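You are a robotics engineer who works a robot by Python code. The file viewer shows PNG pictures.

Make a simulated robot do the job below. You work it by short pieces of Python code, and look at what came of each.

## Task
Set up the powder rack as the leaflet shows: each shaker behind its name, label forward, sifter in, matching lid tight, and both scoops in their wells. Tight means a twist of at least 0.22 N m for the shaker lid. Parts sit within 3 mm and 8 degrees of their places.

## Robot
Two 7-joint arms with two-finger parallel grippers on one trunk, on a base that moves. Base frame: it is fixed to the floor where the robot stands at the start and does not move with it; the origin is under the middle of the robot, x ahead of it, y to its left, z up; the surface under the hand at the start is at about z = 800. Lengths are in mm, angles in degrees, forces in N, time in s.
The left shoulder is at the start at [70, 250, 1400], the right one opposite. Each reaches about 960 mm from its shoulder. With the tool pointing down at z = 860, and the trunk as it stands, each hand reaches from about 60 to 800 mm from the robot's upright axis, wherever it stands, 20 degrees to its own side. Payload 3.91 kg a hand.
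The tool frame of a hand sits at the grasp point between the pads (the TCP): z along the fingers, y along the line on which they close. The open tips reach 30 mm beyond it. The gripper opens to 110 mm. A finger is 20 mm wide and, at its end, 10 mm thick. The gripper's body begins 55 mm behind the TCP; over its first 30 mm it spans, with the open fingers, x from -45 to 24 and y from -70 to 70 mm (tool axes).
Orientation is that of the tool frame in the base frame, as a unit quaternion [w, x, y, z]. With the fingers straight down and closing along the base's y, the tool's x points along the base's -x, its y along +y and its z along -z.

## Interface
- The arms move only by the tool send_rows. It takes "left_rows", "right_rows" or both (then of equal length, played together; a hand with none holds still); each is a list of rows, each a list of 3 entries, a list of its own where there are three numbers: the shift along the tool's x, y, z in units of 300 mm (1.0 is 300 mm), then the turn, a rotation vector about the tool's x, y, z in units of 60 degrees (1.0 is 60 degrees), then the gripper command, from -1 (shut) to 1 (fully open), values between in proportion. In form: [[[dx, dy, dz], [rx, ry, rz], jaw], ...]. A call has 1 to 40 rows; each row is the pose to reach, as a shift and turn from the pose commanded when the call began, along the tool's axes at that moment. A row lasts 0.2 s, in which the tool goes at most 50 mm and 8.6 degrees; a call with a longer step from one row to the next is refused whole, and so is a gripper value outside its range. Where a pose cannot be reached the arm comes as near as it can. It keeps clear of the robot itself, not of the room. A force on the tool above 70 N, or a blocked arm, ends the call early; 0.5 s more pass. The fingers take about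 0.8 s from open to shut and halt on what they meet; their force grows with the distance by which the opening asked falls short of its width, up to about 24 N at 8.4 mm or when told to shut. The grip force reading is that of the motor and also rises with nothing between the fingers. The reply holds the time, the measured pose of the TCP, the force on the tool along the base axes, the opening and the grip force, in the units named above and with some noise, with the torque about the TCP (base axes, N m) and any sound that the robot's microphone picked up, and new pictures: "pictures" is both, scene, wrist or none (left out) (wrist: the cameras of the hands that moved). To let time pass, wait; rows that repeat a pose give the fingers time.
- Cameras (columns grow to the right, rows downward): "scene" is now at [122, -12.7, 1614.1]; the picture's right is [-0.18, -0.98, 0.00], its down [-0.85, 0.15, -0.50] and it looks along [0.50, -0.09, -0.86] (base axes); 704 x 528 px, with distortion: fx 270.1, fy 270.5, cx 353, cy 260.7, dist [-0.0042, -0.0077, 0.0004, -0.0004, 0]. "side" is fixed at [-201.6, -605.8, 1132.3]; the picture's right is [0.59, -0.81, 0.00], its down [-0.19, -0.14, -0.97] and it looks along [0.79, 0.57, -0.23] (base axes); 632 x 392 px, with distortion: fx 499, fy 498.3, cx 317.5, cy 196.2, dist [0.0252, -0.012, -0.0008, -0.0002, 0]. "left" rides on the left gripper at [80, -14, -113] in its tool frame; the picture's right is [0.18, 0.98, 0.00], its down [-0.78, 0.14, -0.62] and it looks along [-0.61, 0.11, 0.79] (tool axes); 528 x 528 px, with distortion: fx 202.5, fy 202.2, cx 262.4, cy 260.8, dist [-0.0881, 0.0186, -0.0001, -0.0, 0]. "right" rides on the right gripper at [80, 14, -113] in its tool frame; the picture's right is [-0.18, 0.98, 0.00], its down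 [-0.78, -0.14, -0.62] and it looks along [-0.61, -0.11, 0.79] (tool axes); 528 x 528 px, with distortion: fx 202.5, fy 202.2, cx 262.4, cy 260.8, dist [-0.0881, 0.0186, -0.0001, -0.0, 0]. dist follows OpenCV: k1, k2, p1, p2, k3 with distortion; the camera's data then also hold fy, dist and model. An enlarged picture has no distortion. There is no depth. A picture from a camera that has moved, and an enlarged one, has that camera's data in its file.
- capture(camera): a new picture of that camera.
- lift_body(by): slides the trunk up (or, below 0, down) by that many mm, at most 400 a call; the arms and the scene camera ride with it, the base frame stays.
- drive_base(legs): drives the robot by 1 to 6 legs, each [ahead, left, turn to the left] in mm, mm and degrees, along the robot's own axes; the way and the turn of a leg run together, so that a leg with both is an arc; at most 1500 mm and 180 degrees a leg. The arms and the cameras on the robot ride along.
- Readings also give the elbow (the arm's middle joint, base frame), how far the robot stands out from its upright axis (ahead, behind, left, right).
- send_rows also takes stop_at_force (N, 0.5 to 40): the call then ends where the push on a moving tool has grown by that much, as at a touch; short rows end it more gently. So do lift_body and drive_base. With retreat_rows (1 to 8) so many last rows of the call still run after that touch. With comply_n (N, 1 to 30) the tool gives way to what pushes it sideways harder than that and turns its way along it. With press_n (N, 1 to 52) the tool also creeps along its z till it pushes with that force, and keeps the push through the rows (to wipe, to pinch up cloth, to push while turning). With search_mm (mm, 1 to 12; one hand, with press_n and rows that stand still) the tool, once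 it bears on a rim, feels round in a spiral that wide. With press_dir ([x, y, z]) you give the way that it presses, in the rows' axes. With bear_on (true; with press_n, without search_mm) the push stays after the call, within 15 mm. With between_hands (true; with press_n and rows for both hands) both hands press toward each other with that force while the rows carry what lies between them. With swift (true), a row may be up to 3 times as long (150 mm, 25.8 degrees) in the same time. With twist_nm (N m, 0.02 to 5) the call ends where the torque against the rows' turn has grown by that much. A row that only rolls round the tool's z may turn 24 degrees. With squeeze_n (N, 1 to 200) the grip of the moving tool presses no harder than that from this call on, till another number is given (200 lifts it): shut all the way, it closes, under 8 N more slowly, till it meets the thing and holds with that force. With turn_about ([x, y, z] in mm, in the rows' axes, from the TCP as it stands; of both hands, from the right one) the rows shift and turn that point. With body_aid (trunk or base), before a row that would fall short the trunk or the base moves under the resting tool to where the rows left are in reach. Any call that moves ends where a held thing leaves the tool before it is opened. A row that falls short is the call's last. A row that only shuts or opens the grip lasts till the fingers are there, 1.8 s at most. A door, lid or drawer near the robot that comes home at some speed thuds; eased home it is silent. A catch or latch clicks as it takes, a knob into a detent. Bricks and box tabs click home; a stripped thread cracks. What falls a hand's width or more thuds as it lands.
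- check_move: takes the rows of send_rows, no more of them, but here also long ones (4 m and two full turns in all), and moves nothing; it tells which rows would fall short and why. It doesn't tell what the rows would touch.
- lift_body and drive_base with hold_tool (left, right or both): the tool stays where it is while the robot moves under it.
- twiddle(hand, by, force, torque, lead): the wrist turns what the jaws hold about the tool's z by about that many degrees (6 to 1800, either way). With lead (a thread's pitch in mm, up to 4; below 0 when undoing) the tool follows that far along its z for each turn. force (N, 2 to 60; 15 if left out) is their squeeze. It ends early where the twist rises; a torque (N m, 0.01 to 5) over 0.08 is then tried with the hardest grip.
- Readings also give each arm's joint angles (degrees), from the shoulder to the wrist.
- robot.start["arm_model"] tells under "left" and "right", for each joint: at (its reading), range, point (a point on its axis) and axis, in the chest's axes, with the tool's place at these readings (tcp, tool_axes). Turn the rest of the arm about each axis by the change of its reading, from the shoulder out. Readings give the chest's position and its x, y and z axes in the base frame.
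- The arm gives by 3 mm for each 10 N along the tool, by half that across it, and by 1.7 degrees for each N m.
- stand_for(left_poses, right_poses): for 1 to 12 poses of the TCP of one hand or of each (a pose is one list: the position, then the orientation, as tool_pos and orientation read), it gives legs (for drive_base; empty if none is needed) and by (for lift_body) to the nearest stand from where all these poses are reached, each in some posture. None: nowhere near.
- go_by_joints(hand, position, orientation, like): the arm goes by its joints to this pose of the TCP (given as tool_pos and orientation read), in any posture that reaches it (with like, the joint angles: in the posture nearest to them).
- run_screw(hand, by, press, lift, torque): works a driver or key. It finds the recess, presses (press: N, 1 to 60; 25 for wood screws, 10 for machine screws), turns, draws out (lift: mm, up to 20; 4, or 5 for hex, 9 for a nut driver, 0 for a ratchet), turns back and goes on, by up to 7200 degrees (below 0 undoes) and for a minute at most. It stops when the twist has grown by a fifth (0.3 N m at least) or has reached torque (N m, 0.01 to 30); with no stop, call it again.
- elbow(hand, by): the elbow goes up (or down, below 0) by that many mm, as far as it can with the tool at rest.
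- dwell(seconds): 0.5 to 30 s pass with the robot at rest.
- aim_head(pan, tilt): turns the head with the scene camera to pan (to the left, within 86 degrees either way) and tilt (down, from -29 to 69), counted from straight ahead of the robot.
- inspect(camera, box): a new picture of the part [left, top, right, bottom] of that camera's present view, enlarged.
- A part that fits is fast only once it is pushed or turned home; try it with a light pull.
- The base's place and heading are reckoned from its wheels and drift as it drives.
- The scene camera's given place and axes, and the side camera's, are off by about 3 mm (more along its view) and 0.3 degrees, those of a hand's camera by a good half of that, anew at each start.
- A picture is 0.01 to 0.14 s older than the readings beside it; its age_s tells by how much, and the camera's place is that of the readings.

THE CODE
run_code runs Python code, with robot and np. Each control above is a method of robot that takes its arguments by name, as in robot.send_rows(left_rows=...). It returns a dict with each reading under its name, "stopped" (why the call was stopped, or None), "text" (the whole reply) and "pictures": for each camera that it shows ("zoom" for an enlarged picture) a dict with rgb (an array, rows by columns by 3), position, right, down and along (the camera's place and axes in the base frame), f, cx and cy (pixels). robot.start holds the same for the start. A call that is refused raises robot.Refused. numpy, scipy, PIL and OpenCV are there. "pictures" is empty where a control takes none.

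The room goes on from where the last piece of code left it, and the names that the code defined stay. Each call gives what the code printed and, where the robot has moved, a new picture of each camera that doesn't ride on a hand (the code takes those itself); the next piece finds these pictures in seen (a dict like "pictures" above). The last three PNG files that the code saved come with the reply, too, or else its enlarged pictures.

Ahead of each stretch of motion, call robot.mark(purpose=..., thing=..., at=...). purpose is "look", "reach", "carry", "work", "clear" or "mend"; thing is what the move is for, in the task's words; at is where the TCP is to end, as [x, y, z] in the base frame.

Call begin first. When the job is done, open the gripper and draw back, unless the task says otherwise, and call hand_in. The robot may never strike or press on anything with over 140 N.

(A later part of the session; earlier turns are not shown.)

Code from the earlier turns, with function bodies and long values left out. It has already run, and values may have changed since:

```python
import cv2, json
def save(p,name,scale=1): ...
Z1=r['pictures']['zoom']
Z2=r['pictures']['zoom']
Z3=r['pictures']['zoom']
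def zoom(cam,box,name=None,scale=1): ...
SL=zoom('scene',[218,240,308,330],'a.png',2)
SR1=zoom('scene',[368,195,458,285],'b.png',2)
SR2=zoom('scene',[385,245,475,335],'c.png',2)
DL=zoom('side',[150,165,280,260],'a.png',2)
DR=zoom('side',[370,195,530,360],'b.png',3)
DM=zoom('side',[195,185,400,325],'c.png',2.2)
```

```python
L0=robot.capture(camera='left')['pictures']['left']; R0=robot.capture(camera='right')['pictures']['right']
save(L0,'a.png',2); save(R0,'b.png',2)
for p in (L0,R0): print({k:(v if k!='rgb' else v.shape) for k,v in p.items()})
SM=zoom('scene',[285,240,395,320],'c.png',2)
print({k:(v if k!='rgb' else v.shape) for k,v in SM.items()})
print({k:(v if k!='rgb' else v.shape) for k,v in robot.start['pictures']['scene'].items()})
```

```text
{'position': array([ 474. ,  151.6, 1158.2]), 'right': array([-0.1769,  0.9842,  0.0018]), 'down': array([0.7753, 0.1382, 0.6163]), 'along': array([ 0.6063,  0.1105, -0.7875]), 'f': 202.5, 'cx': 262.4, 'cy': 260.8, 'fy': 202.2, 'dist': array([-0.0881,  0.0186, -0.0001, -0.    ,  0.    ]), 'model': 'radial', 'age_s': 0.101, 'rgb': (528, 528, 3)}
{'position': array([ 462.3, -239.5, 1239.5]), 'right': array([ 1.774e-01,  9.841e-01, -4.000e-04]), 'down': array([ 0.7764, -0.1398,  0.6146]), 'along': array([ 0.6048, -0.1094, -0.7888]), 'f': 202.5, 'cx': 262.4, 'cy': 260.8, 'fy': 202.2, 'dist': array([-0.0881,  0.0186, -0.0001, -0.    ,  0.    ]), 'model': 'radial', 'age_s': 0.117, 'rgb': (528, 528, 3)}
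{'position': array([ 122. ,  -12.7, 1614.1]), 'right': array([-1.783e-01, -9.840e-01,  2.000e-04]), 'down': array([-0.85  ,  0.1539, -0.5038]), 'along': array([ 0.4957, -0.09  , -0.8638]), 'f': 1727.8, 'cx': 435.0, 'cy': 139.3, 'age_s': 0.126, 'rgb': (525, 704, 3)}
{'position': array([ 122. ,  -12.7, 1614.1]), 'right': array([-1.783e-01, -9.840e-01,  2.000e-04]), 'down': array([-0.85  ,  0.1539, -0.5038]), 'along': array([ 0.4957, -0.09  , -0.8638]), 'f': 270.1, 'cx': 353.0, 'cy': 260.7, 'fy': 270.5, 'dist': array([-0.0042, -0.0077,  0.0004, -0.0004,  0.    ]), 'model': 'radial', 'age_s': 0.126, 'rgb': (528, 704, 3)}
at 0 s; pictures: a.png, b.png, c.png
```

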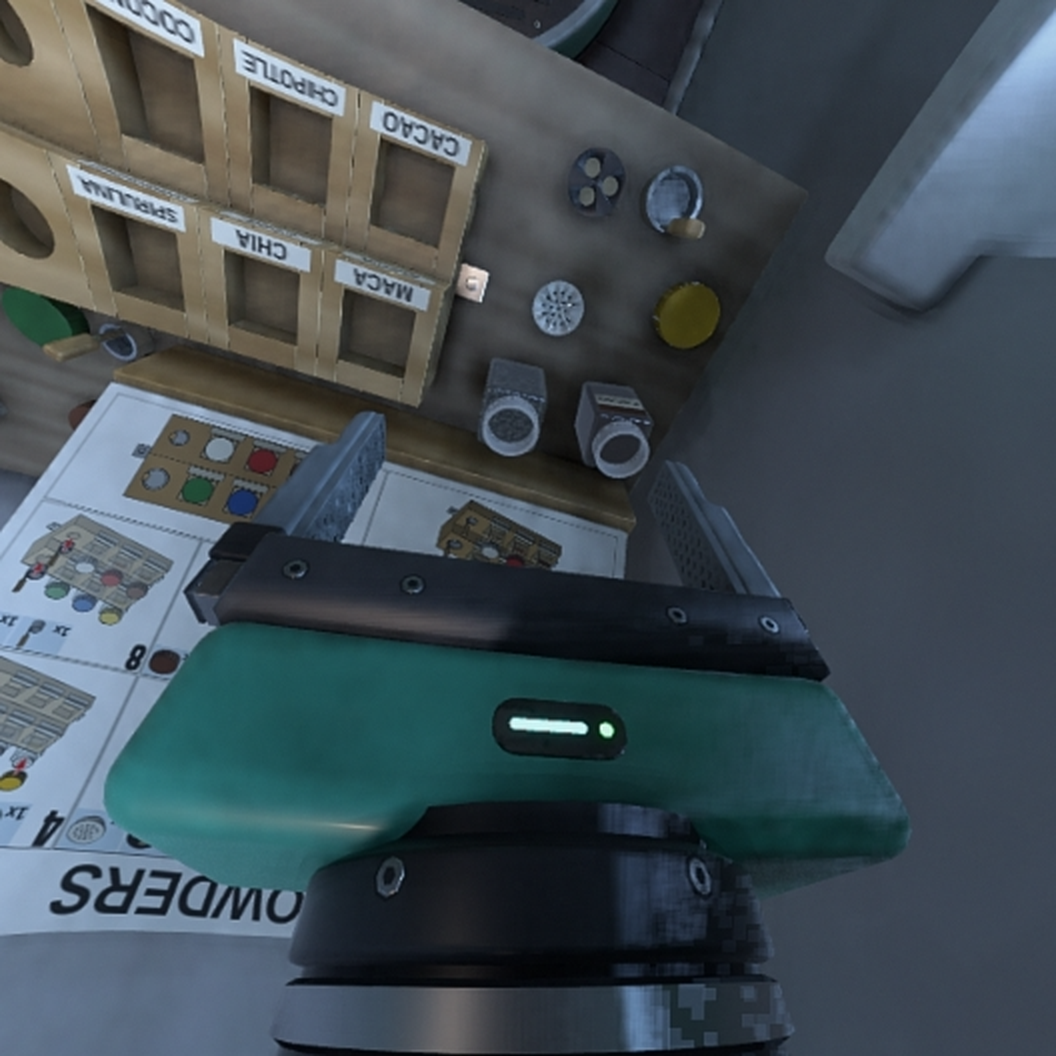

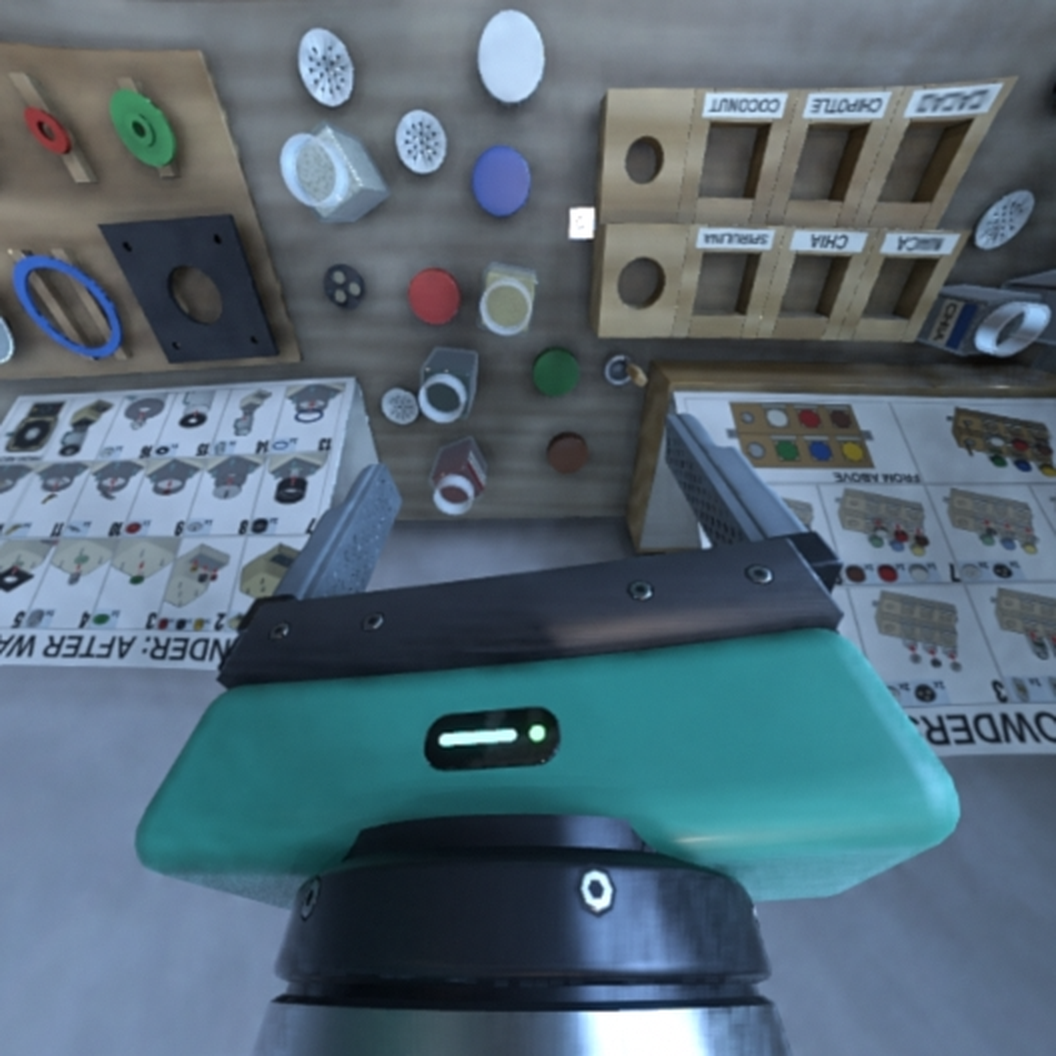

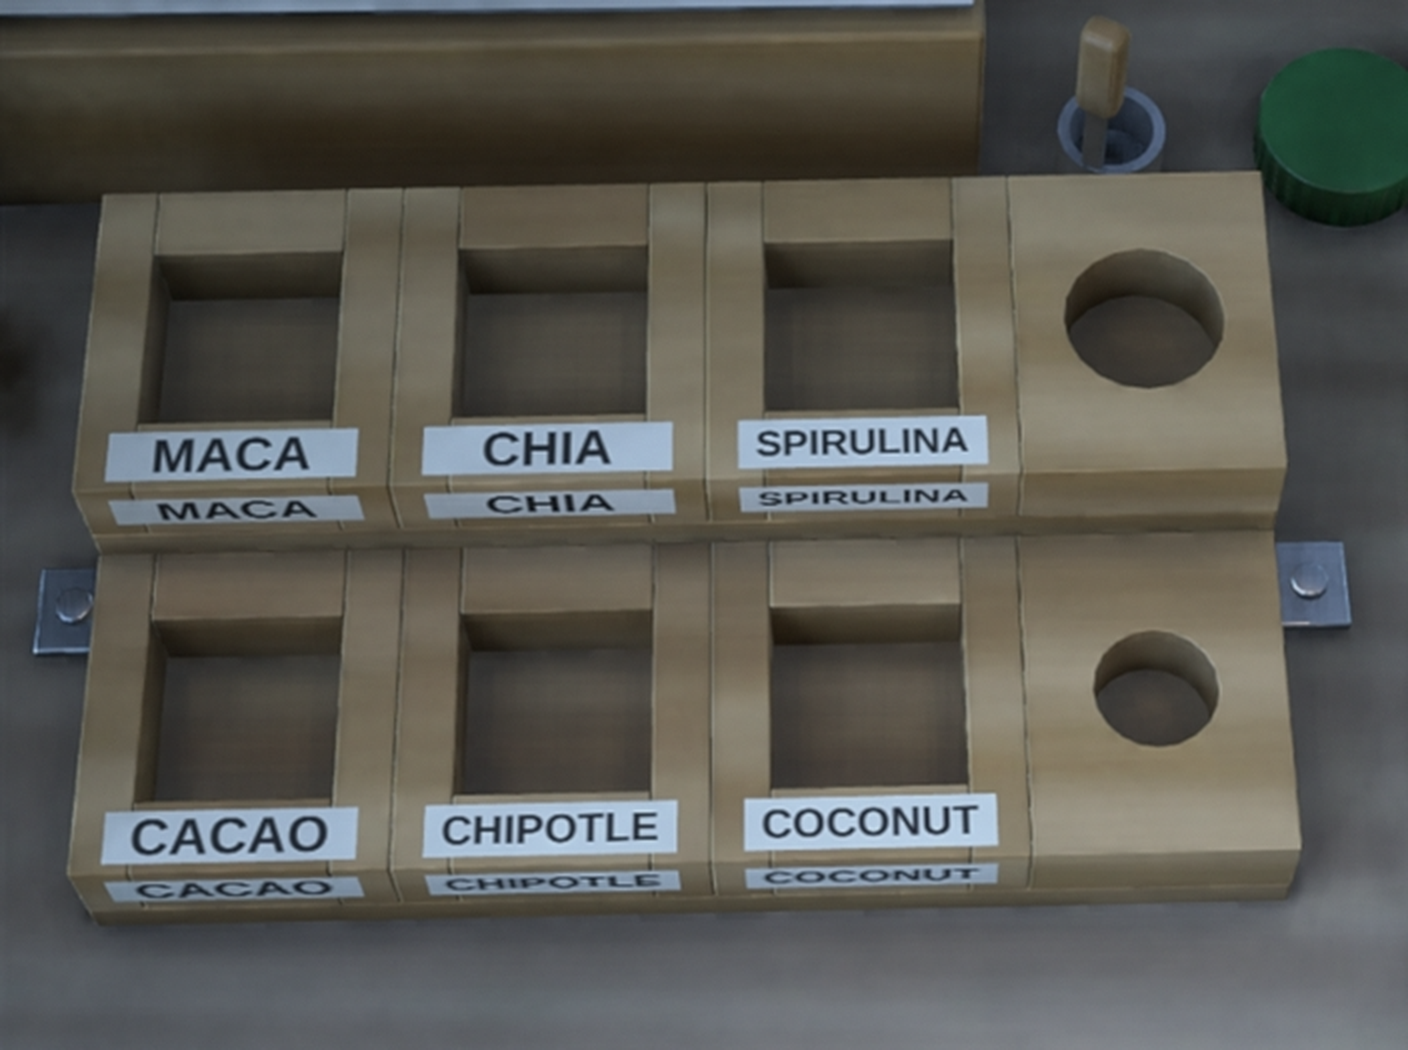

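```python
LM=zoom('left',[0,0,270,230],'a.png',2.5)
LL=zoom('left',[220,55,400,250],'b.png',2.5)
RM=zoom('right',[280,20,528,210],'c.png',2.5)
for p in (LM,LL,RM): print({k:(v if k!='rgb' else v.shape) for k,v in p.items()})
```

```text
{'position': array([ 474. ,  151.6, 1158.2]), 'right': array([-0.1769,  0.9842,  0.0018]), 'down': array([0.7753, 0.1382, 0.6163]), 'along': array([ 0.6063,  0.1105, -0.7875]), 'f': 355.2, 'cx': 513.1, 'cy': 527.7, 'age_s': 0.101, 'rgb': (528, 528, 3)}
{'position': array([ 474. ,  151.6, 1158.2]), 'right': array([-0.1769,  0.9842,  0.0018]), 'down': array([0.7753, 0.1382, 0.6163]), 'along': array([ 0.6063,  0.1105, -0.7875]), 'f': 490.7, 'cx': 134.9, 'cy': 554.1, 'age_s': 0.101, 'rgb': (528, 528, 3)}
{'position': array([ 462.3, -239.5, 1239.5]), 'right': array([ 1.774e-01,  9.841e-01, -4.000e-04]), 'down': array([ 0.7764, -0.1398,  0.6146]), 'along': array([ 0.6048, -0.1094, -0.7888]), 'f': 383.7, 'cx': -33.7, 'cy': 567.3, 'age_s': 0.117, 'rgb': (528, 528, 3)}
at 0 s; pictures: a.png, b.png, c.png
```

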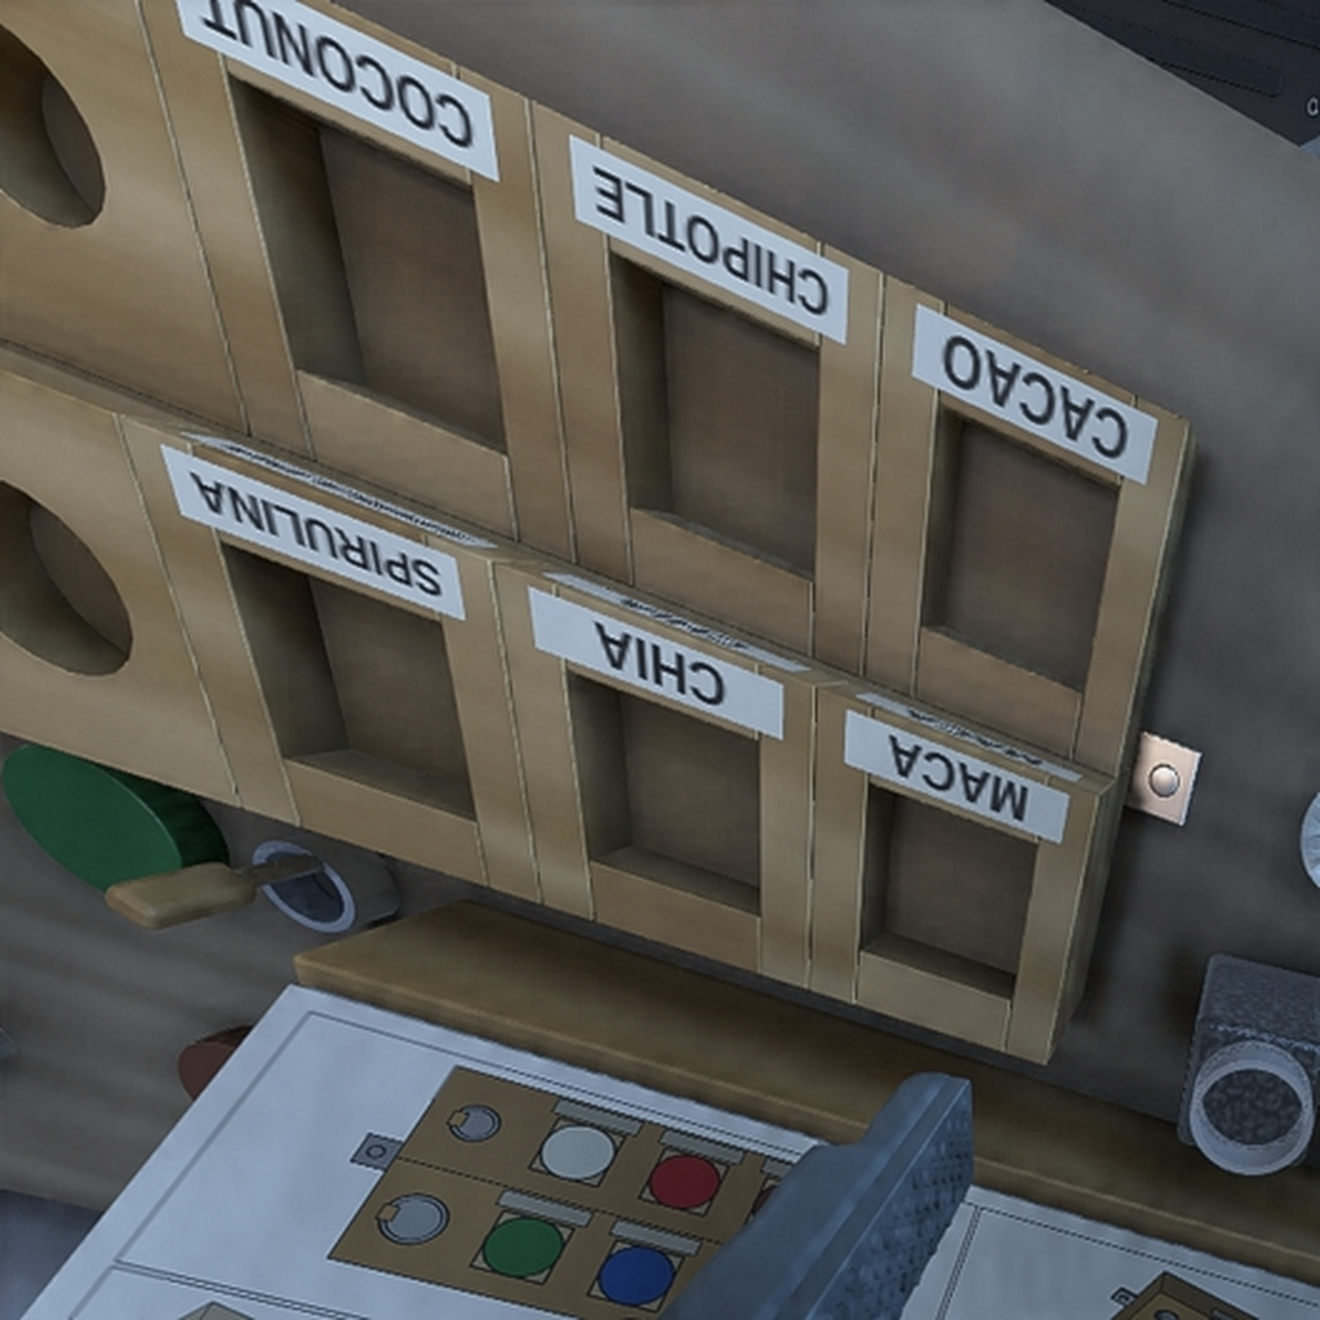

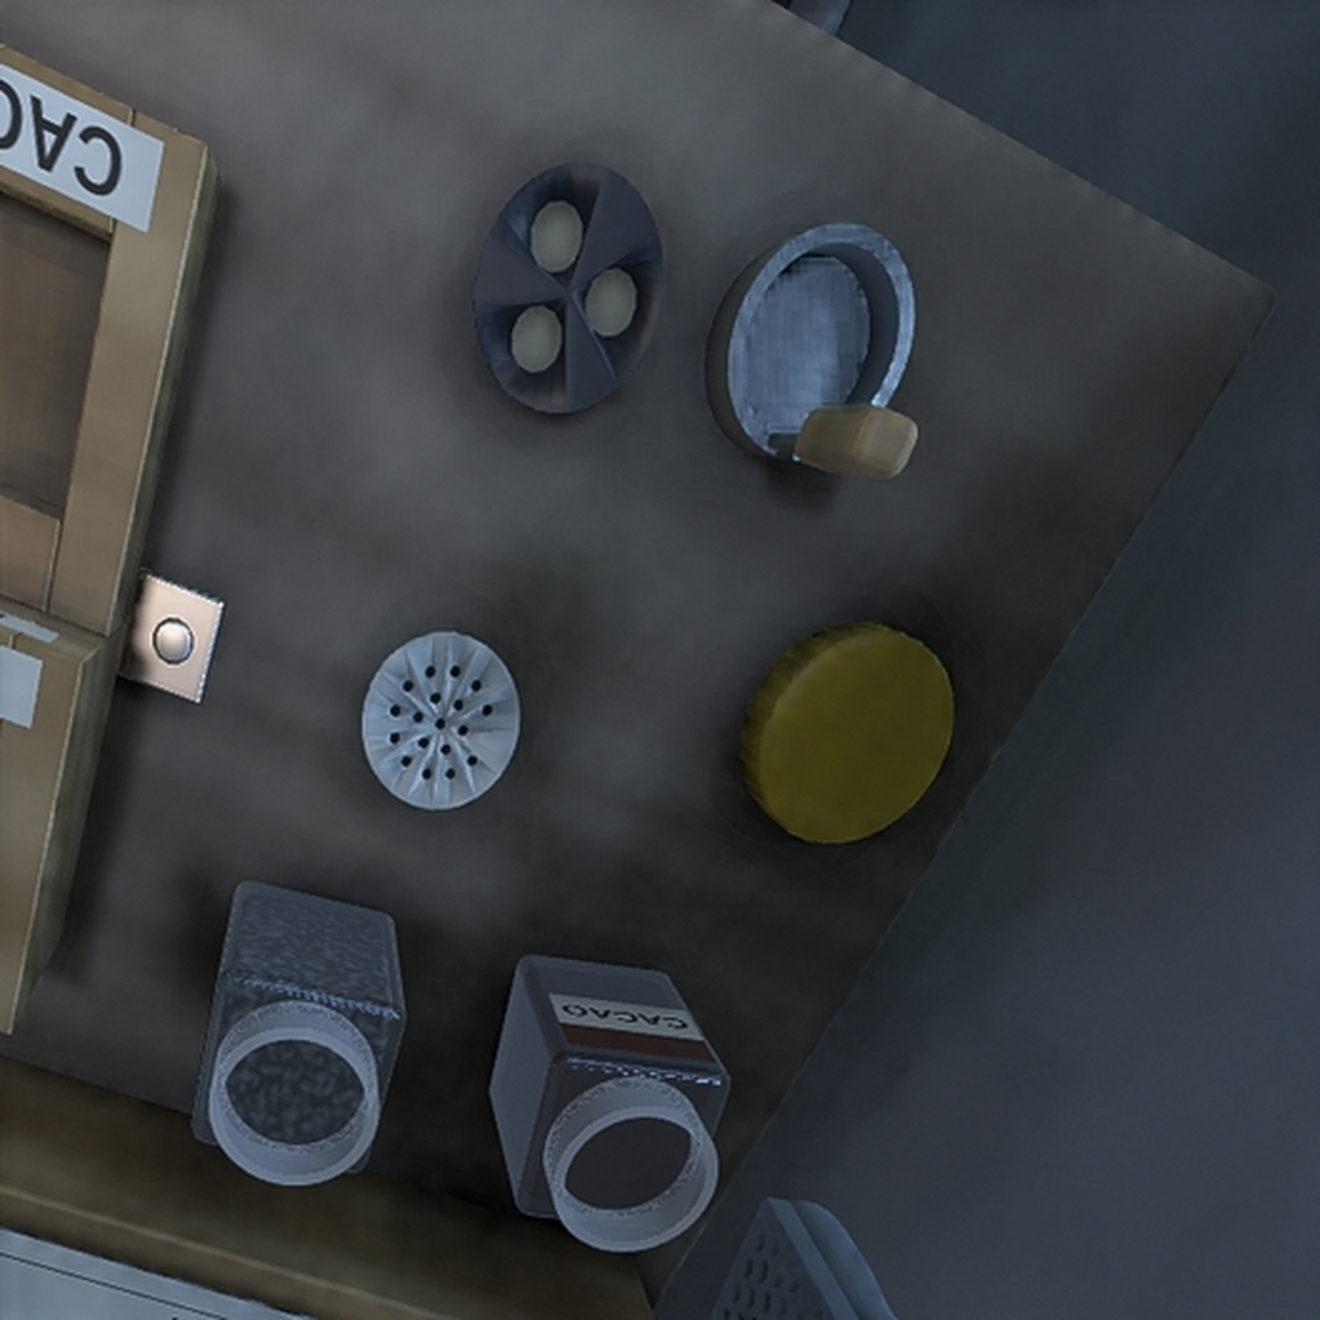

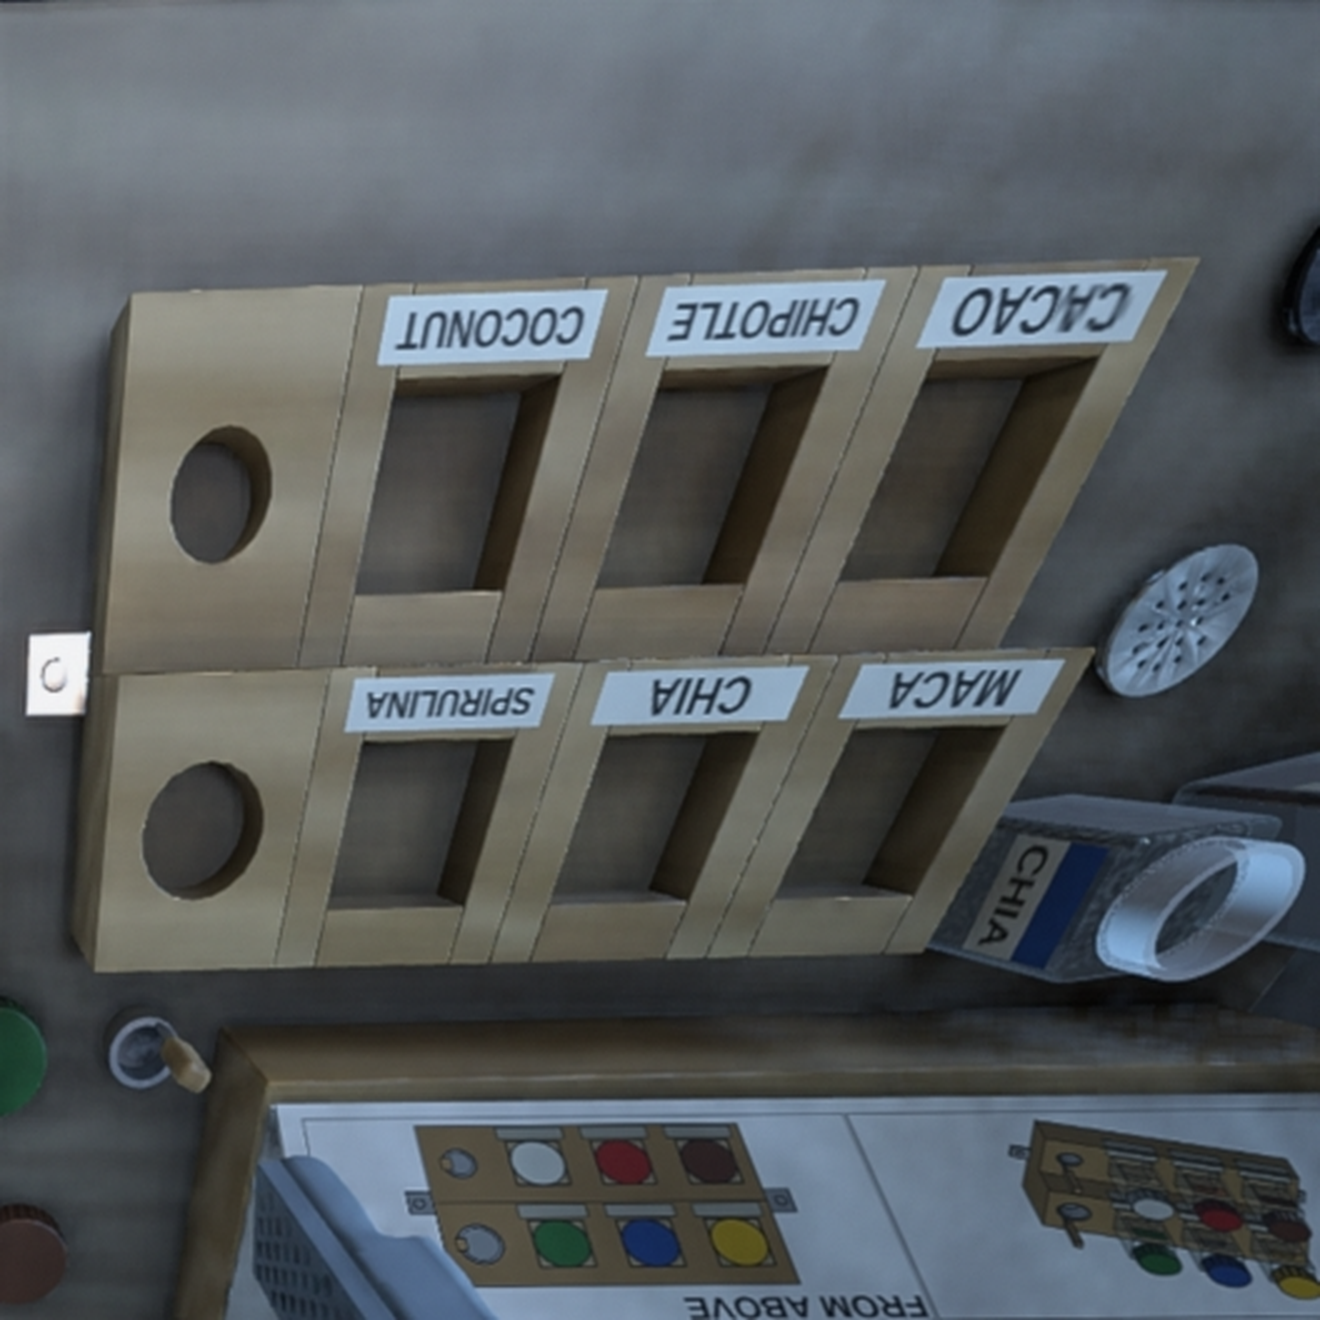

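```python
RR1=zoom('right',[130,0,290,130],'a.png',2.5)
RR2=zoom('right',[160,115,340,270],'b.png',2.5)
for p in (RR1,RR2): print({k:(v if k!='rgb' else v.shape) for k,v in p.items()})
```

```text
{'position': array([ 462.3, -239.5, 1239.5]), 'right': array([ 1.774e-01,  9.841e-01, -4.000e-04]), 'down': array([ 0.7764, -0.1398,  0.6146]), 'along': array([ 0.6048, -0.1094, -0.7888]), 'f': 599.5, 'cx': 437.0, 'cy': 890.7, 'age_s': 0.117, 'rgb': (528, 528, 3)}
{'position': array([ 462.3, -239.5, 1239.5]), 'right': array([ 1.774e-01,  9.841e-01, -4.000e-04]), 'down': array([ 0.7764, -0.1398,  0.6146]), 'along': array([ 0.6048, -0.1094, -0.7888]), 'f': 558.7, 'cx': 301.3, 'cy': 465.8, 'age_s': 0.117, 'rgb': (528, 528, 3)}
at 0 s; pictures: a.png, b.png
```

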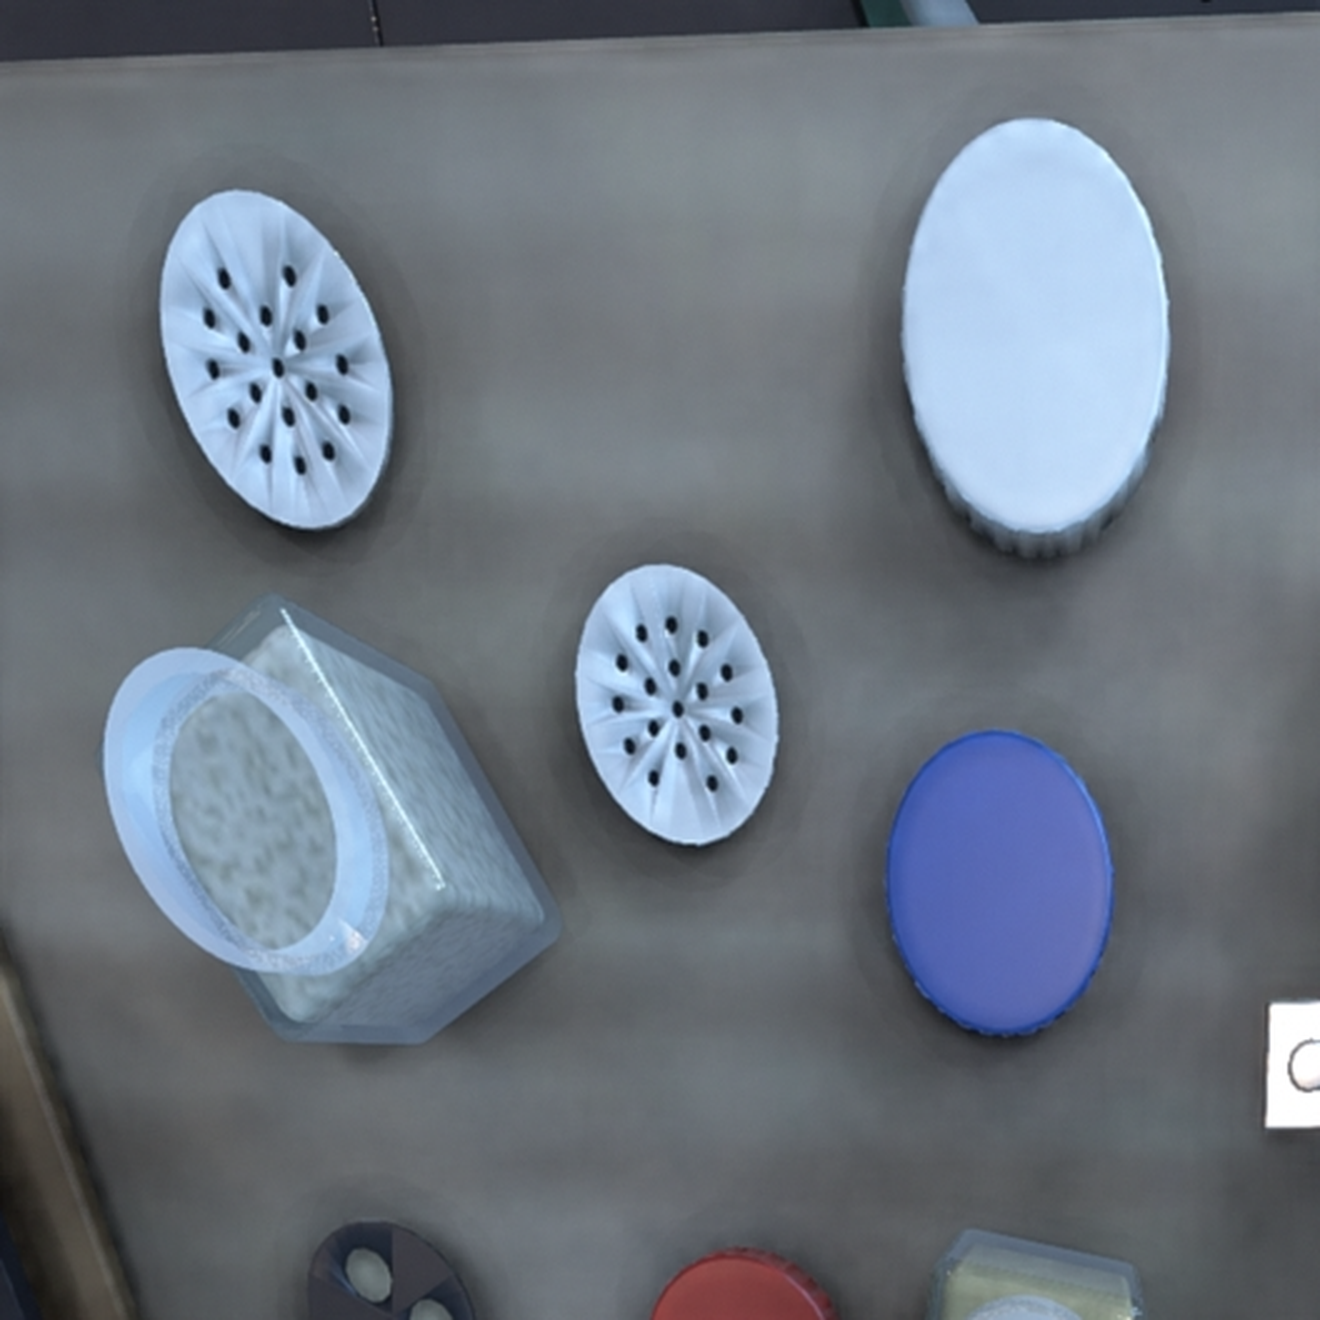

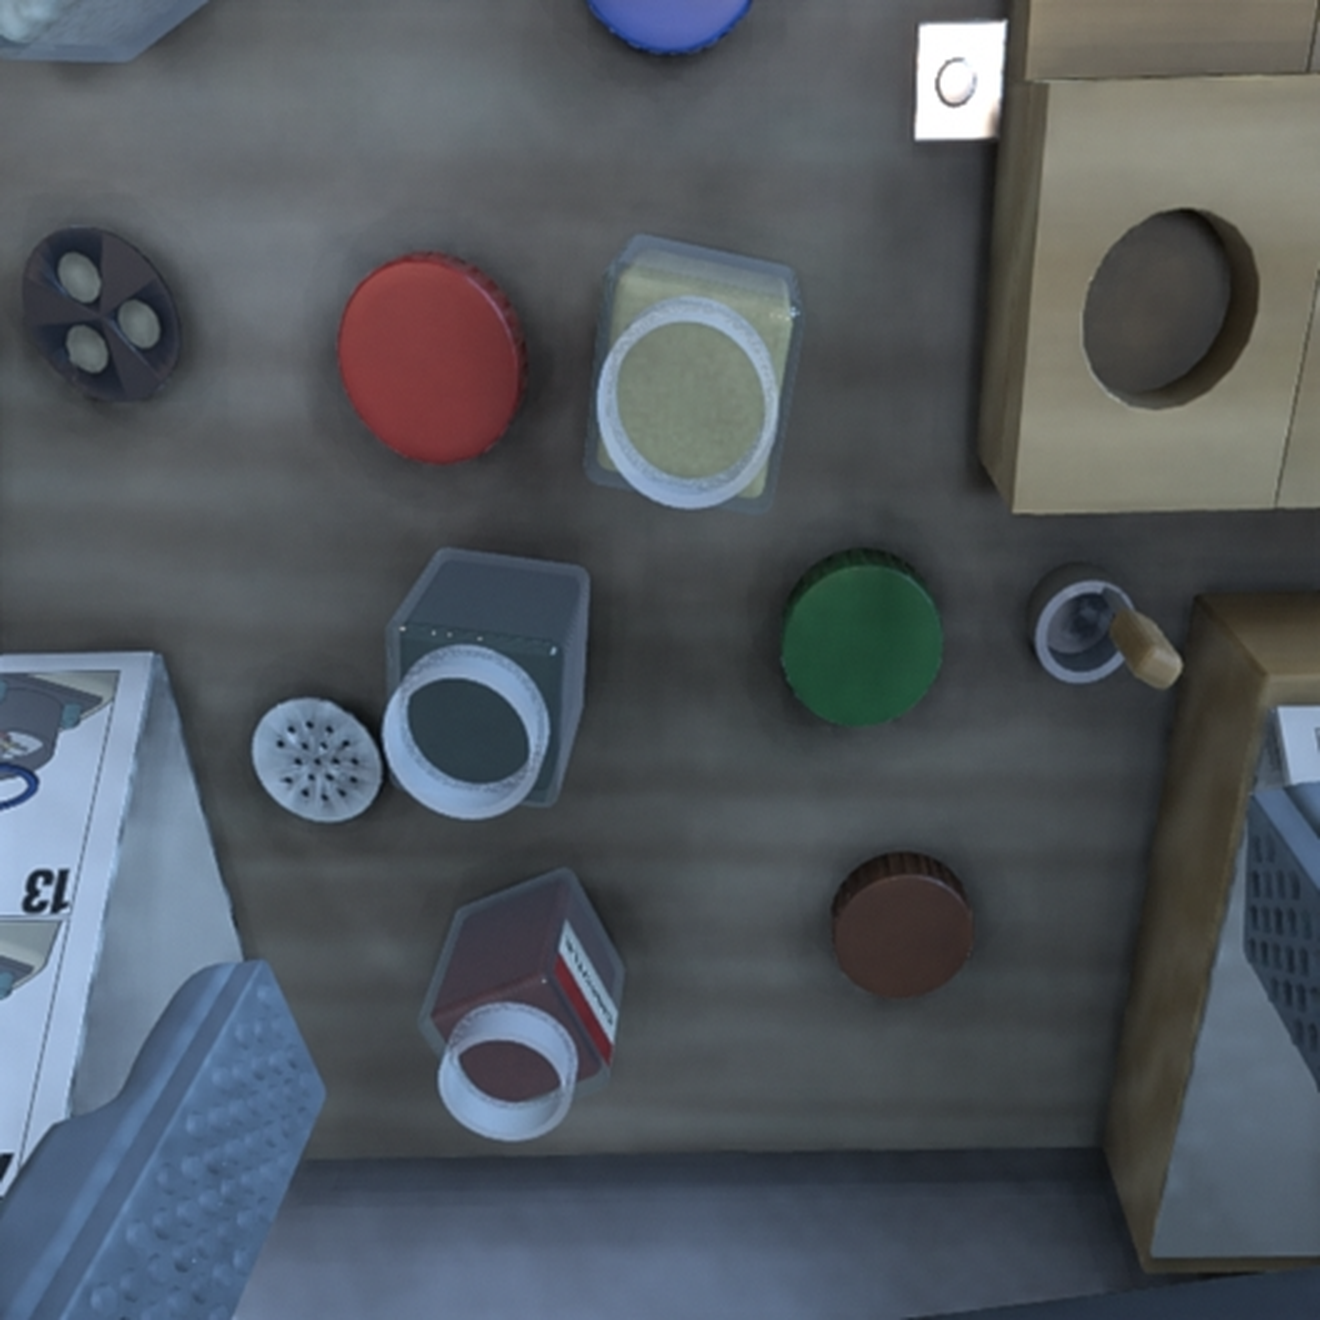

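```python
from scipy.spatial.transform import Rotation as Rot
from scipy.optimize import least_squares
np.set_printoptions(precision=2,suppress=True,linewidth=160)
CORR={c:np.zeros(6) for c in ('scene','side','left','right')}
for p in (SL,SR1,SR2,SM,Z1,Z3): p['cam']='scene'
for p in (DL,DR,DM,Z2): p['cam']='side'
for p in (LM,LL,L0): p['cam']='left'
for p in (RM,RR1,RR2,R0): p['cam']='right'
def pose(p,corr=None):
    c=(corr or CORR)[p['cam']]
    R=np.stack([p['right'],p['down'],p['along']],1)
    U,_,Vt=np.linalg.svd(R); R=U@Vt
    return p['position']+R@c[:3], R@Rot.from_rotvec(np.radians(c[3:])).as_matrix()
def proj(p,X,corr=None):
    o,R=pose(p,corr); Y=(np.asarray(X,float)-o)@R
    x=Y[...,0]/Y[...,2]; y=Y[...,1]/Y[...,2]
    if 'dist' in p:
        k1,k2,p1,p2,k3=p['dist']; r2=x*x+y*y; s=1+k1*r2+k2*r2*r2+k3*r2**3
        x,y=x*s+2*p1*x*y+p2*(r2+2*x*x), y*s+p1*(r2+2*y*y)+2*p2*x*y
    return np.stack([p['f']*x+p['cx'],p.get('fy',p['f'])*y+p['cy']],-1)
def ray(p,uv,corr=None):
    o,R=pose(p,corr); uv=np.asarray(uv,float)
    x=(uv[0]-p['cx'])/p['f']; y=(uv[1]-p['cy'])/p.get('fy',p['f'])
    if 'dist' in p:
        x,y=cv2.undistortPoints(np.array([[[x,y]]]),np.eye(3),np.array(p['dist']))[0,0]
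    d=R@np.array([x,y,1]); return o,d/np.linalg.norm(d)
def un(u,v,s): return np.array([(u+.5)/s-.5,(v+.5)/s-.5])
def onz(p,uv,z):
    o,d=ray(p,uv); return o+d*(z-o[2])/d[2]
def tri(obs):
    A=np.zeros((3,3)); b=np.zeros(3)
    for p,uv in obs:
        o,d=ray(p,uv); M=np.eye(3)-np.outer(d,d); A+=M; b+=M@o
    X=np.linalg.solve(A,b)
    return X,[float(np.linalg.norm(np.cross(X-ray(p,uv)[0],ray(p,uv)[1]))) for p,uv in obs]
OBS={}
def add(name,p,s,u,v): OBS.setdefault(name,[]).append((p,un(u,v,s)))
def addl(p,s,lab,**k):
    for c,(u,v) in k.items(): add(lab+'_'+c,p,s,u,v)
addl(SM,2,'maca',BL=(108,433),BR=(358,428),FR=(356,475),FL=(105,481))
addl(SM,2,'chia',BL=(424,427),BR=(672,421),FR=(672,470),FL=(422,474))
addl(SM,2,'spir',BL=(738,421),BR=(986,416),FR=(988,463),FL=(739,468))
addl(SM,2,'cacao',BL=(105,813),BR=(358,807),FR=(356,858),FL=(101,865))
addl(SM,2,'chip',BL=(425,806),BR=(677,800),FR=(677,851),FL=(423,857))
addl(SM,2,'coco',BL=(744,799),BR=(996,793),FR=(998,845),FL=(745,850))
addl(RM,2.5,'coco',FR=(390,297),FL=(607,290),BL=(590,359),BR=(378,365))
addl(RM,2.5,'chip',FR=(666,288),FL=(885,281),BL=(861,350),BR=(646,356))
addl(RM,2.5,'cacao',FR=(944,278),FL=(1167,271),BL=(1133,341),BR=(917,348))
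addl(RM,2.5,'spir',FR=(355,678),FL=(554,673),BL=(541,726),BR=(345,732))
addl(RM,2.5,'chia',FR=(607,672),FL=(808,666),BL=(786,720),BR=(591,725))
addl(RM,2.5,'maca',FR=(861,665),FL=(1065,659),BL=(1035,713),BR=(838,719))
addl(LM,2.5,'coco',FL=(488,94),BL=(499,181),BR=(184,33))
addl(LM,2.5,'chip',FR=(570,135),FL=(848,270),BL=(845,344),BR=(576,218))
addl(LM,2.5,'cacao',FR=(917,305),FL=(1157,420),BL=(1146,485),BR=(913,377))
addl(LM,2.5,'spir',FR=(161,445),FL=(456,559),BL=(465,620),BR=(181,514))
addl(LM,2.5,'chia',FR=(528,587),FL=(783,685),BL=(782,739),BR=(535,646))
addl(LM,2.5,'maca',FR=(847,710),FL=(1068,795),BL=(1061,843),BR=(844,762))
addl(DM,2.2,'coco',FL=(461,394),BL=(497,383),BR=(631,434),FR=(596,446))
addl(DL,2,'maca',FL=(873,345),BR=(1061,379),FR=(1021,389))
addl(DL,2,'cacao',FL=(597,543),BR=(785,585),FR=(738,598))
# rack corners
add('rk_f_FR',SM,2,1301,849); add('rk_f_FR',RM,2.5,132,294); add('rk_f_FR',DM,2.2,774,519)
add('rk_f_FL',SM,2,68,875); add('rk_f_FL',RM,2.5,1199,257); add('rk_f_FL',DL,2,570,540); add('rk_f_FL',LM,2.5,1188,420)
add('rk_b_FR',SM,2,1286,466); add('rk_b_FR',DM,2.2,991,322); add('rk_b_FR',RR2,2.5,1046,82)
add('rk_b_BR',SM,2,1260,171); add('rk_b_BR',DM,2.2,1178,259); add('rk_b_BR',RR2,2.5,1013,513)
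add('rk_b_BL',SM,2,104,195); add('rk_b_BL',LM,2.5,1047,1065); add('rk_b_BL',DL,2,1097,287); add('rk_b_BL',RM,2.5,922,952)
add('rk_0_FR',SM,2,1287,897); add('rk_0_FR',DM,2.2,774,645)
add('rk_0_FL',SM,2,97,925); add('rk_0_FL',DL,2,578,679)
# sifters
add('wsL',SL,2,777,557); add('wsL',LL,2.5,440,723); add('wsL',RM,2.5,1179,623)
add('bsL',SL,2,755,851); add('bsL',LL,2.5,568,294); add('bsL',DL,2,385,579)
add('ws1',SR2,2,713,643); add('ws1',RR1,2.5,678,709); add('ws1',DR,3,548,811)
add('ws2',SR2,2,989,802); add('ws2',RR1,2.5,278,367); add('ws2',DR,3,688,1007)
add('ws3',SR1,2,983,531); add('ws3',RR2,2.5,317,761); add('ws3',DR,3,1337,582)
add('bsR',SR1,2,1166,881); add('bsR',RR2,2.5,102,317); add('bsR',DR,3,1216,791)
for k,o in OBS.items():
    X,e=tri(o); print(k,X,np.round(e,1))
```

```text
maca_BL [534.35  98.1  874.18] [2.5 1.8 0.9]
maca_BR [525.2   39.75 870.77] [3.8 0.7 1.6 3.2]
maca_FR [512.57  41.65 870.56] [3.9 1.2 1.2 3. ]
maca_FL [521.96 100.73 870.65] [3.6 1.4 1.6 2.8]
chia_BL [522.53  23.29 874.  ] [2.4 1.6 1.1]
chia_BR [513.13 -35.69 874.05] [2.6 1.5 1.6]
chia_FR [500.57 -33.79 873.41] [2.4 1.7 1.1]
chia_FL [509.92  25.27 873.71] [2.5 1.9 1. ]
spir_BL [510.5  -51.19 874.21] [2.4 1.3 1.5]
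spir_BR [ 501.24 -110.52  873.79] [2.5 1.2 1.7]
spir_FR [ 488.57 -108.56  873.55] [2.6 1.6 1.5]
spir_FL [498.07 -49.52 873.39] [2.6 1.7 1.3]
cacao_BL [452.05 111.34 840.4 ] [1.7 1.7 0.4]
cacao_BR [442.36  53.1  836.86] [3.5 1.1 1.  2.8]
cacao_FR [429.49  54.91 836.7 ] [3.7 1.3 1.  3. ]
cacao_FL [439.06 114.04 836.62] [3.2 1.4 1.1 2.4]
chip_BL [440.15  36.6  840.4 ] [1.8 1.5 0.8]
chip_BR [430.71 -22.51 839.99] [2.1 1.6 1.2]
chip_FR [418.12 -20.5  839.63] [2.2 1.7 1.3]
chip_FL [427.51  38.45 839.69] [2.  1.8 0.8]
coco_BL [427.89 -37.95 837.24] [3.4 0.8 1.1 2.3]
coco_BR [418.2  -97.08 837.4 ] [3.8 0.7 1.1 2.9]
coco_FR [405.99 -94.75 836.45] [3.5 1.4 2.6]
coco_FL [415.01 -36.1  837.1 ] [3.5 1.  1.  2.5]
rk_f_FR [ 392.56 -165.44  836.11] [3.2 1.4 2.4]
rk_f_FL [437.76 121.83 836.23] [3.5 1.3 2.4 1.2]
rk_b_FR [ 475.54 -178.64  869.95] [3.8 2.8 1.9]
rk_b_BR [ 558.28 -191.24  869.86] [4.1 3.3 1.6]
rk_b_BL [603.23  95.95 870.03] [3.8 1.6 3.  1. ]
rk_0_FR [ 394.49 -165.    800.01] [3.1 3.1]
rk_0_FL [440.78 124.05 798.21] [2.4 2.4]
wsL [527.2  187.77 814.81] [2.1 0.3 1.8]
bsL [443.78 197.89 809.4 ] [2.7 1.4 2.7]
ws1 [ 393.22 -312.07  810.55] [3.4 1.2 2.9]
ws2 [ 337.4  -369.14  811.11] [3.1 0.9 2.9]
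ws3 [ 608.01 -406.53  810.34] [4.1 1.6 3.2]
bsR [ 482.14 -418.01  810.29] [3.8 1.2 3.2]
at 0 s; pictures: none, as the robot has not moved
```

```python
CAMS=['scene','side','left','right']
PRI={'scene':[2.5,2.5,4,.25,.25,.25],'side':[2.5,2.5,4,.25,.25,.25],'left':[1.4,1.4,2,.17,.17,.17],'right':[1.4,1.4,2,.17,.17,.17]}
def BA(sig=0.6):
    names=[k for k in OBS if len(OBS[k])>1]
    X0=np.array([tri(OBS[k])[0] for k in names])
    def unpack(v): return {c:v[6*i:6*i+6] for i,c in enumerate(CAMS)}, v[24:].reshape(-1,3)
    def res(v):
        co,X=unpack(v); r=[]
        for k,x in zip(names,X):
            for p,uv in OBS[k]: r+=list((proj(p,x,co)-uv)/sig)
        for c in CAMS: r+=list(co[c]/PRI[c])
        return np.array(r)
    s=least_squares(res,np.r_[np.concatenate([CORR[c] for c in CAMS]),X0.ravel()],loss='soft_l1')
    co,X=unpack(s.x)
    return co,dict(zip(names,X)),s
co,PT,s=BA(); print(co, np.sqrt(np.mean(s.fun**2)))
CORR.update(co)
for k,o in OBS.items():
    X,e=tri(o); print(k,X,np.round(e,1))
```

```text
{'scene': array([ 0.95,  1.65,  2.22, -0.17,  0.03,  0.14]), 'side': array([ 0.64, -0.02, -2.53,  0.13,  0.12, -0.02]), 'left': array([-0.12,  0.24, -0.3 ,  0.01,  0.17, -0.1 ]), 'right': array([ 0.77,  0.18,  0.04,  0.01, -0.24,  0.03])} 0.46897780782540327
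maca_BL [534.47  98.   870.83] [0.2 0.1 0.2]
maca_BR [524.98  38.7  870.87] [0.1 0.2 0.2 0.2]
maca_FR [512.36  40.61 870.68] [0.2 0.2 0.1 0.1]
maca_FL [521.76  99.6  870.87] [0.2 0.2 0.1 0.4]
chia_BL [522.39  22.86 871.11] [0.1 0.1 0.1]
chia_BR [512.85 -36.26 871.39] [0.1 0.1 0.2]
chia_FR [500.22 -34.34 870.79] [0.1 0.1 0.2]
chia_FL [509.72  24.85 870.85] [0.2 0.2 0.1]
spir_BL [510.19 -51.78 871.58] [0.2 0.3 0. ]
spir_BR [ 500.83 -111.2   871.22] [0.2 0.2 0.1]
spir_FR [ 488.1  -109.22  871.02] [0.1 0.3 0.2]
spir_FL [497.7  -50.09 870.8 ] [0.1 0.2 0.2]
cacao_BL [451.64 111.38 837.14] [0.2 0.2 0. ]
cacao_BR [442.18  52.18 837.06] [0.2 0.1 0.1 0.2]
cacao_FR [429.32  54.02 836.91] [0.3 0.2 0.3 0.6]
cacao_FL [438.92 113.05 836.94] [0.3 0.2 0.  0.4]
chip_BL [439.58  36.32 837.53] [0.3 0.3 0.1]
chip_BR [430.04 -22.95 837.33] [0. 0. 0.]
chip_FR [417.39 -20.91 837.02] [0.1 0.1 0.1]
chip_FL [426.87  38.18 836.89] [0.1 0.1 0. ]
coco_BL [427.66 -38.75 837.3 ] [0.2 0.3 0.3 0.6]
coco_BR [417.92 -97.84 837.36] [0.2 0.1 0.1 0.2]
coco_FR [405.17 -95.8  837.13] [0.1 0.1 0.1]
coco_FL [414.77 -36.89 837.18] [0.1 0.1 0.2 0.2]
rk_f_FR [ 391.62 -166.3   836.58] [0.2 0.1 0.2]
rk_f_FL [437.62 120.83 836.57] [0.2 0.1 0.2 0.2]
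rk_b_FR [ 474.33 -179.78  870.62] [0.4 0.1 0.5]
rk_b_BR [ 556.62 -192.68  870.8 ] [0.3 0.4 0.1]
rk_b_BL [602.95  94.72 870.2 ] [0.3 0.4 0.2 0.1]
rk_0_FR [ 391.99 -166.52  801.59] [0.3 0.3]
rk_0_FL [438.19 121.07 800.9 ] [0.1 0.1]
wsL [527.48 188.47 810.43] [0.1 0.2 0. ]
bsL [442.91 196.55 810.79] [0.3 0.4 0.3]
ws1 [ 391.85 -312.92  810.62] [0.1 0.  0.1]
ws2 [ 335.89 -369.9   811.01] [0.1 0.1 0.1]
ws3 [ 605.88 -407.89  810.76] [0.1 0.1 0.1]
bsR [ 480.34 -419.17  810.31] [0.1 0.1 0.1]
at 0 s; pictures: none, as the robot has not moved
```

```python
def P2(p,s,u,v,z): return onz(p,un(u,v,s),z)
TH=-9.1
def rz(a): a=np.radians(a); return np.array([[np.cos(a),-np.sin(a),0],[np.sin(a),np.cos(a),0],[0,0,1]])
O=np.array([437.62,120.83,0])
def T(X): return (np.asarray(X)-O)@rz(TH)
def Tinv(X): return np.asarray(X,float)@rz(TH).T+O
for k in PT: print(k,T(PT[k]))
zf,zb=836.7,870.7
pk={'maca':[(155,254),(343,250),(333,418),(139,424)],'chia':[(459,249),(647,245),(646,413),(453,417)],'spir':[(764,243),(953,239),(958,408),(765,412)],
'cacao':[(152,620),(342,616),(331,798),(135,802)],'chip':[(461,614),(651,609),(651,792),(454,796)],'coco':[(771,607),(962,602),(970,785),(771,790)]}
for k,c in pk.items():
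    z=zb if k in('maca','chia','spir') else zf
    Q=np.array([T(P2(SM,2,u,v,z)) for u,v in c]); print(k,Q[:,:2].ravel(),Q.mean(0))
# floor
for nm,o in {'coco':[(SM,2,(954,640)),(RM,2.5,(520,392))],}.items(): pass
print(T(tri([(SM,un(170,300,2)),(RM,un(863,883,2.5))])[0]))
print(T(tri([(SM,un(167,657,2)),(RM,un(936,575,2.5))])[0]))
print(T(tri([(DM,un(991,402,2.2)),(RR2,un(1024,80,2.5))])[0]))
print('side seam', [T(tri([(DM,un(774,604,2.2)),(SM,un(1290,885,2))])[0])])
```

```text
maca_BL [ 99.31  -7.18 870.79]
maca_BR [ 99.24 -67.3  870.85]
maca_FR [ 86.52 -67.36 870.71]
maca_FL [ 86.39  -7.59 870.88]
chia_BL [ 99.18 -83.34 871.07]
chia_BR [  99.13 -143.23  871.45]
chia_FR [  86.35 -143.27  870.77]
chia_FL [ 86.4  -83.33 870.93]
spir_BL [  98.93 -159.02  871.48]
spir_BR [  99.06 -219.15  871.22]
spir_FR [  86.29 -219.11  870.98]
spir_FL [  86.4  -159.22  870.78]
cacao_BL [ 15.31  -7.13 837.05]
cacao_BR [ 15.36 -67.05 837.03]
cacao_FR [  2.46 -67.27 836.91]
cacao_FL [  2.44  -7.44 836.95]
chip_BL [ 15.26 -83.18 837.4 ]
chip_BR [  15.26 -143.16  837.33]
chip_FR [   2.46 -143.14  837.05]
chip_FL [  2.47 -83.31 836.91]
coco_BL [  15.27 -159.14  837.33]
coco_BR [  15.12 -219.09  837.41]
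coco_FR [   2.24 -219.05  837.13]
coco_FL [   2.37 -159.34  837.2 ]
rk_f_FR [  -0.05 -290.78  836.58]
rk_f_FL [  0.03  -0.01 836.57]
rk_b_FR [  83.79 -290.96  870.65]
rk_b_BR [ 167.14 -290.81  870.83]
rk_b_BL [167.32   0.2  870.32]
rk_0_FR [   0.45 -290.99  801.58]
rk_0_FL [  0.53   0.34 800.9 ]
wsL [ 78.04  80.96 810.46]
bsL [ -6.68  75.62 810.77]
ws1 [  23.39 -435.52  810.63]
ws2 [ -22.82 -500.64  811.  ]
ws3 [ 249.76 -495.46  810.75]
bsR [ 127.6  -526.45  810.31]
maca [149.49 -14.25 149.56 -60.96 102.31 -61.07 101.75 -14.25] [125.78 -37.63 870.7 ]
chia [ 149.18  -89.82  149.26 -136.61  101.93 -136.82  101.91  -90.11] [ 125.57 -113.34  870.7 ]
spir [ 149.16 -165.75  149.23 -212.88  101.55 -212.44  101.54 -165.65] [ 125.37 -189.18  870.7 ]
cacao [ 65.38 -14.22  65.38 -60.72  17.91 -60.66  17.97 -14.03] [ 41.66 -37.41 836.7 ]
chip [  65.24  -89.88   65.51 -136.47   17.68 -136.9    17.74  -89.95] [  41.55 -113.3   836.7 ]
coco [  65.37 -165.93   65.64 -212.87   17.7  -213.05   17.53 -165.53] [  41.56 -189.35  836.7 ]
[148.95 -14.14 848.55]
[ 64.06 -14.67 816.71]
[  83.07 -292.45  847.92]
side seam [array([  -0.14, -290.75,  812.93])]
at 0 s; pictures: none, as the robot has not moved
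```

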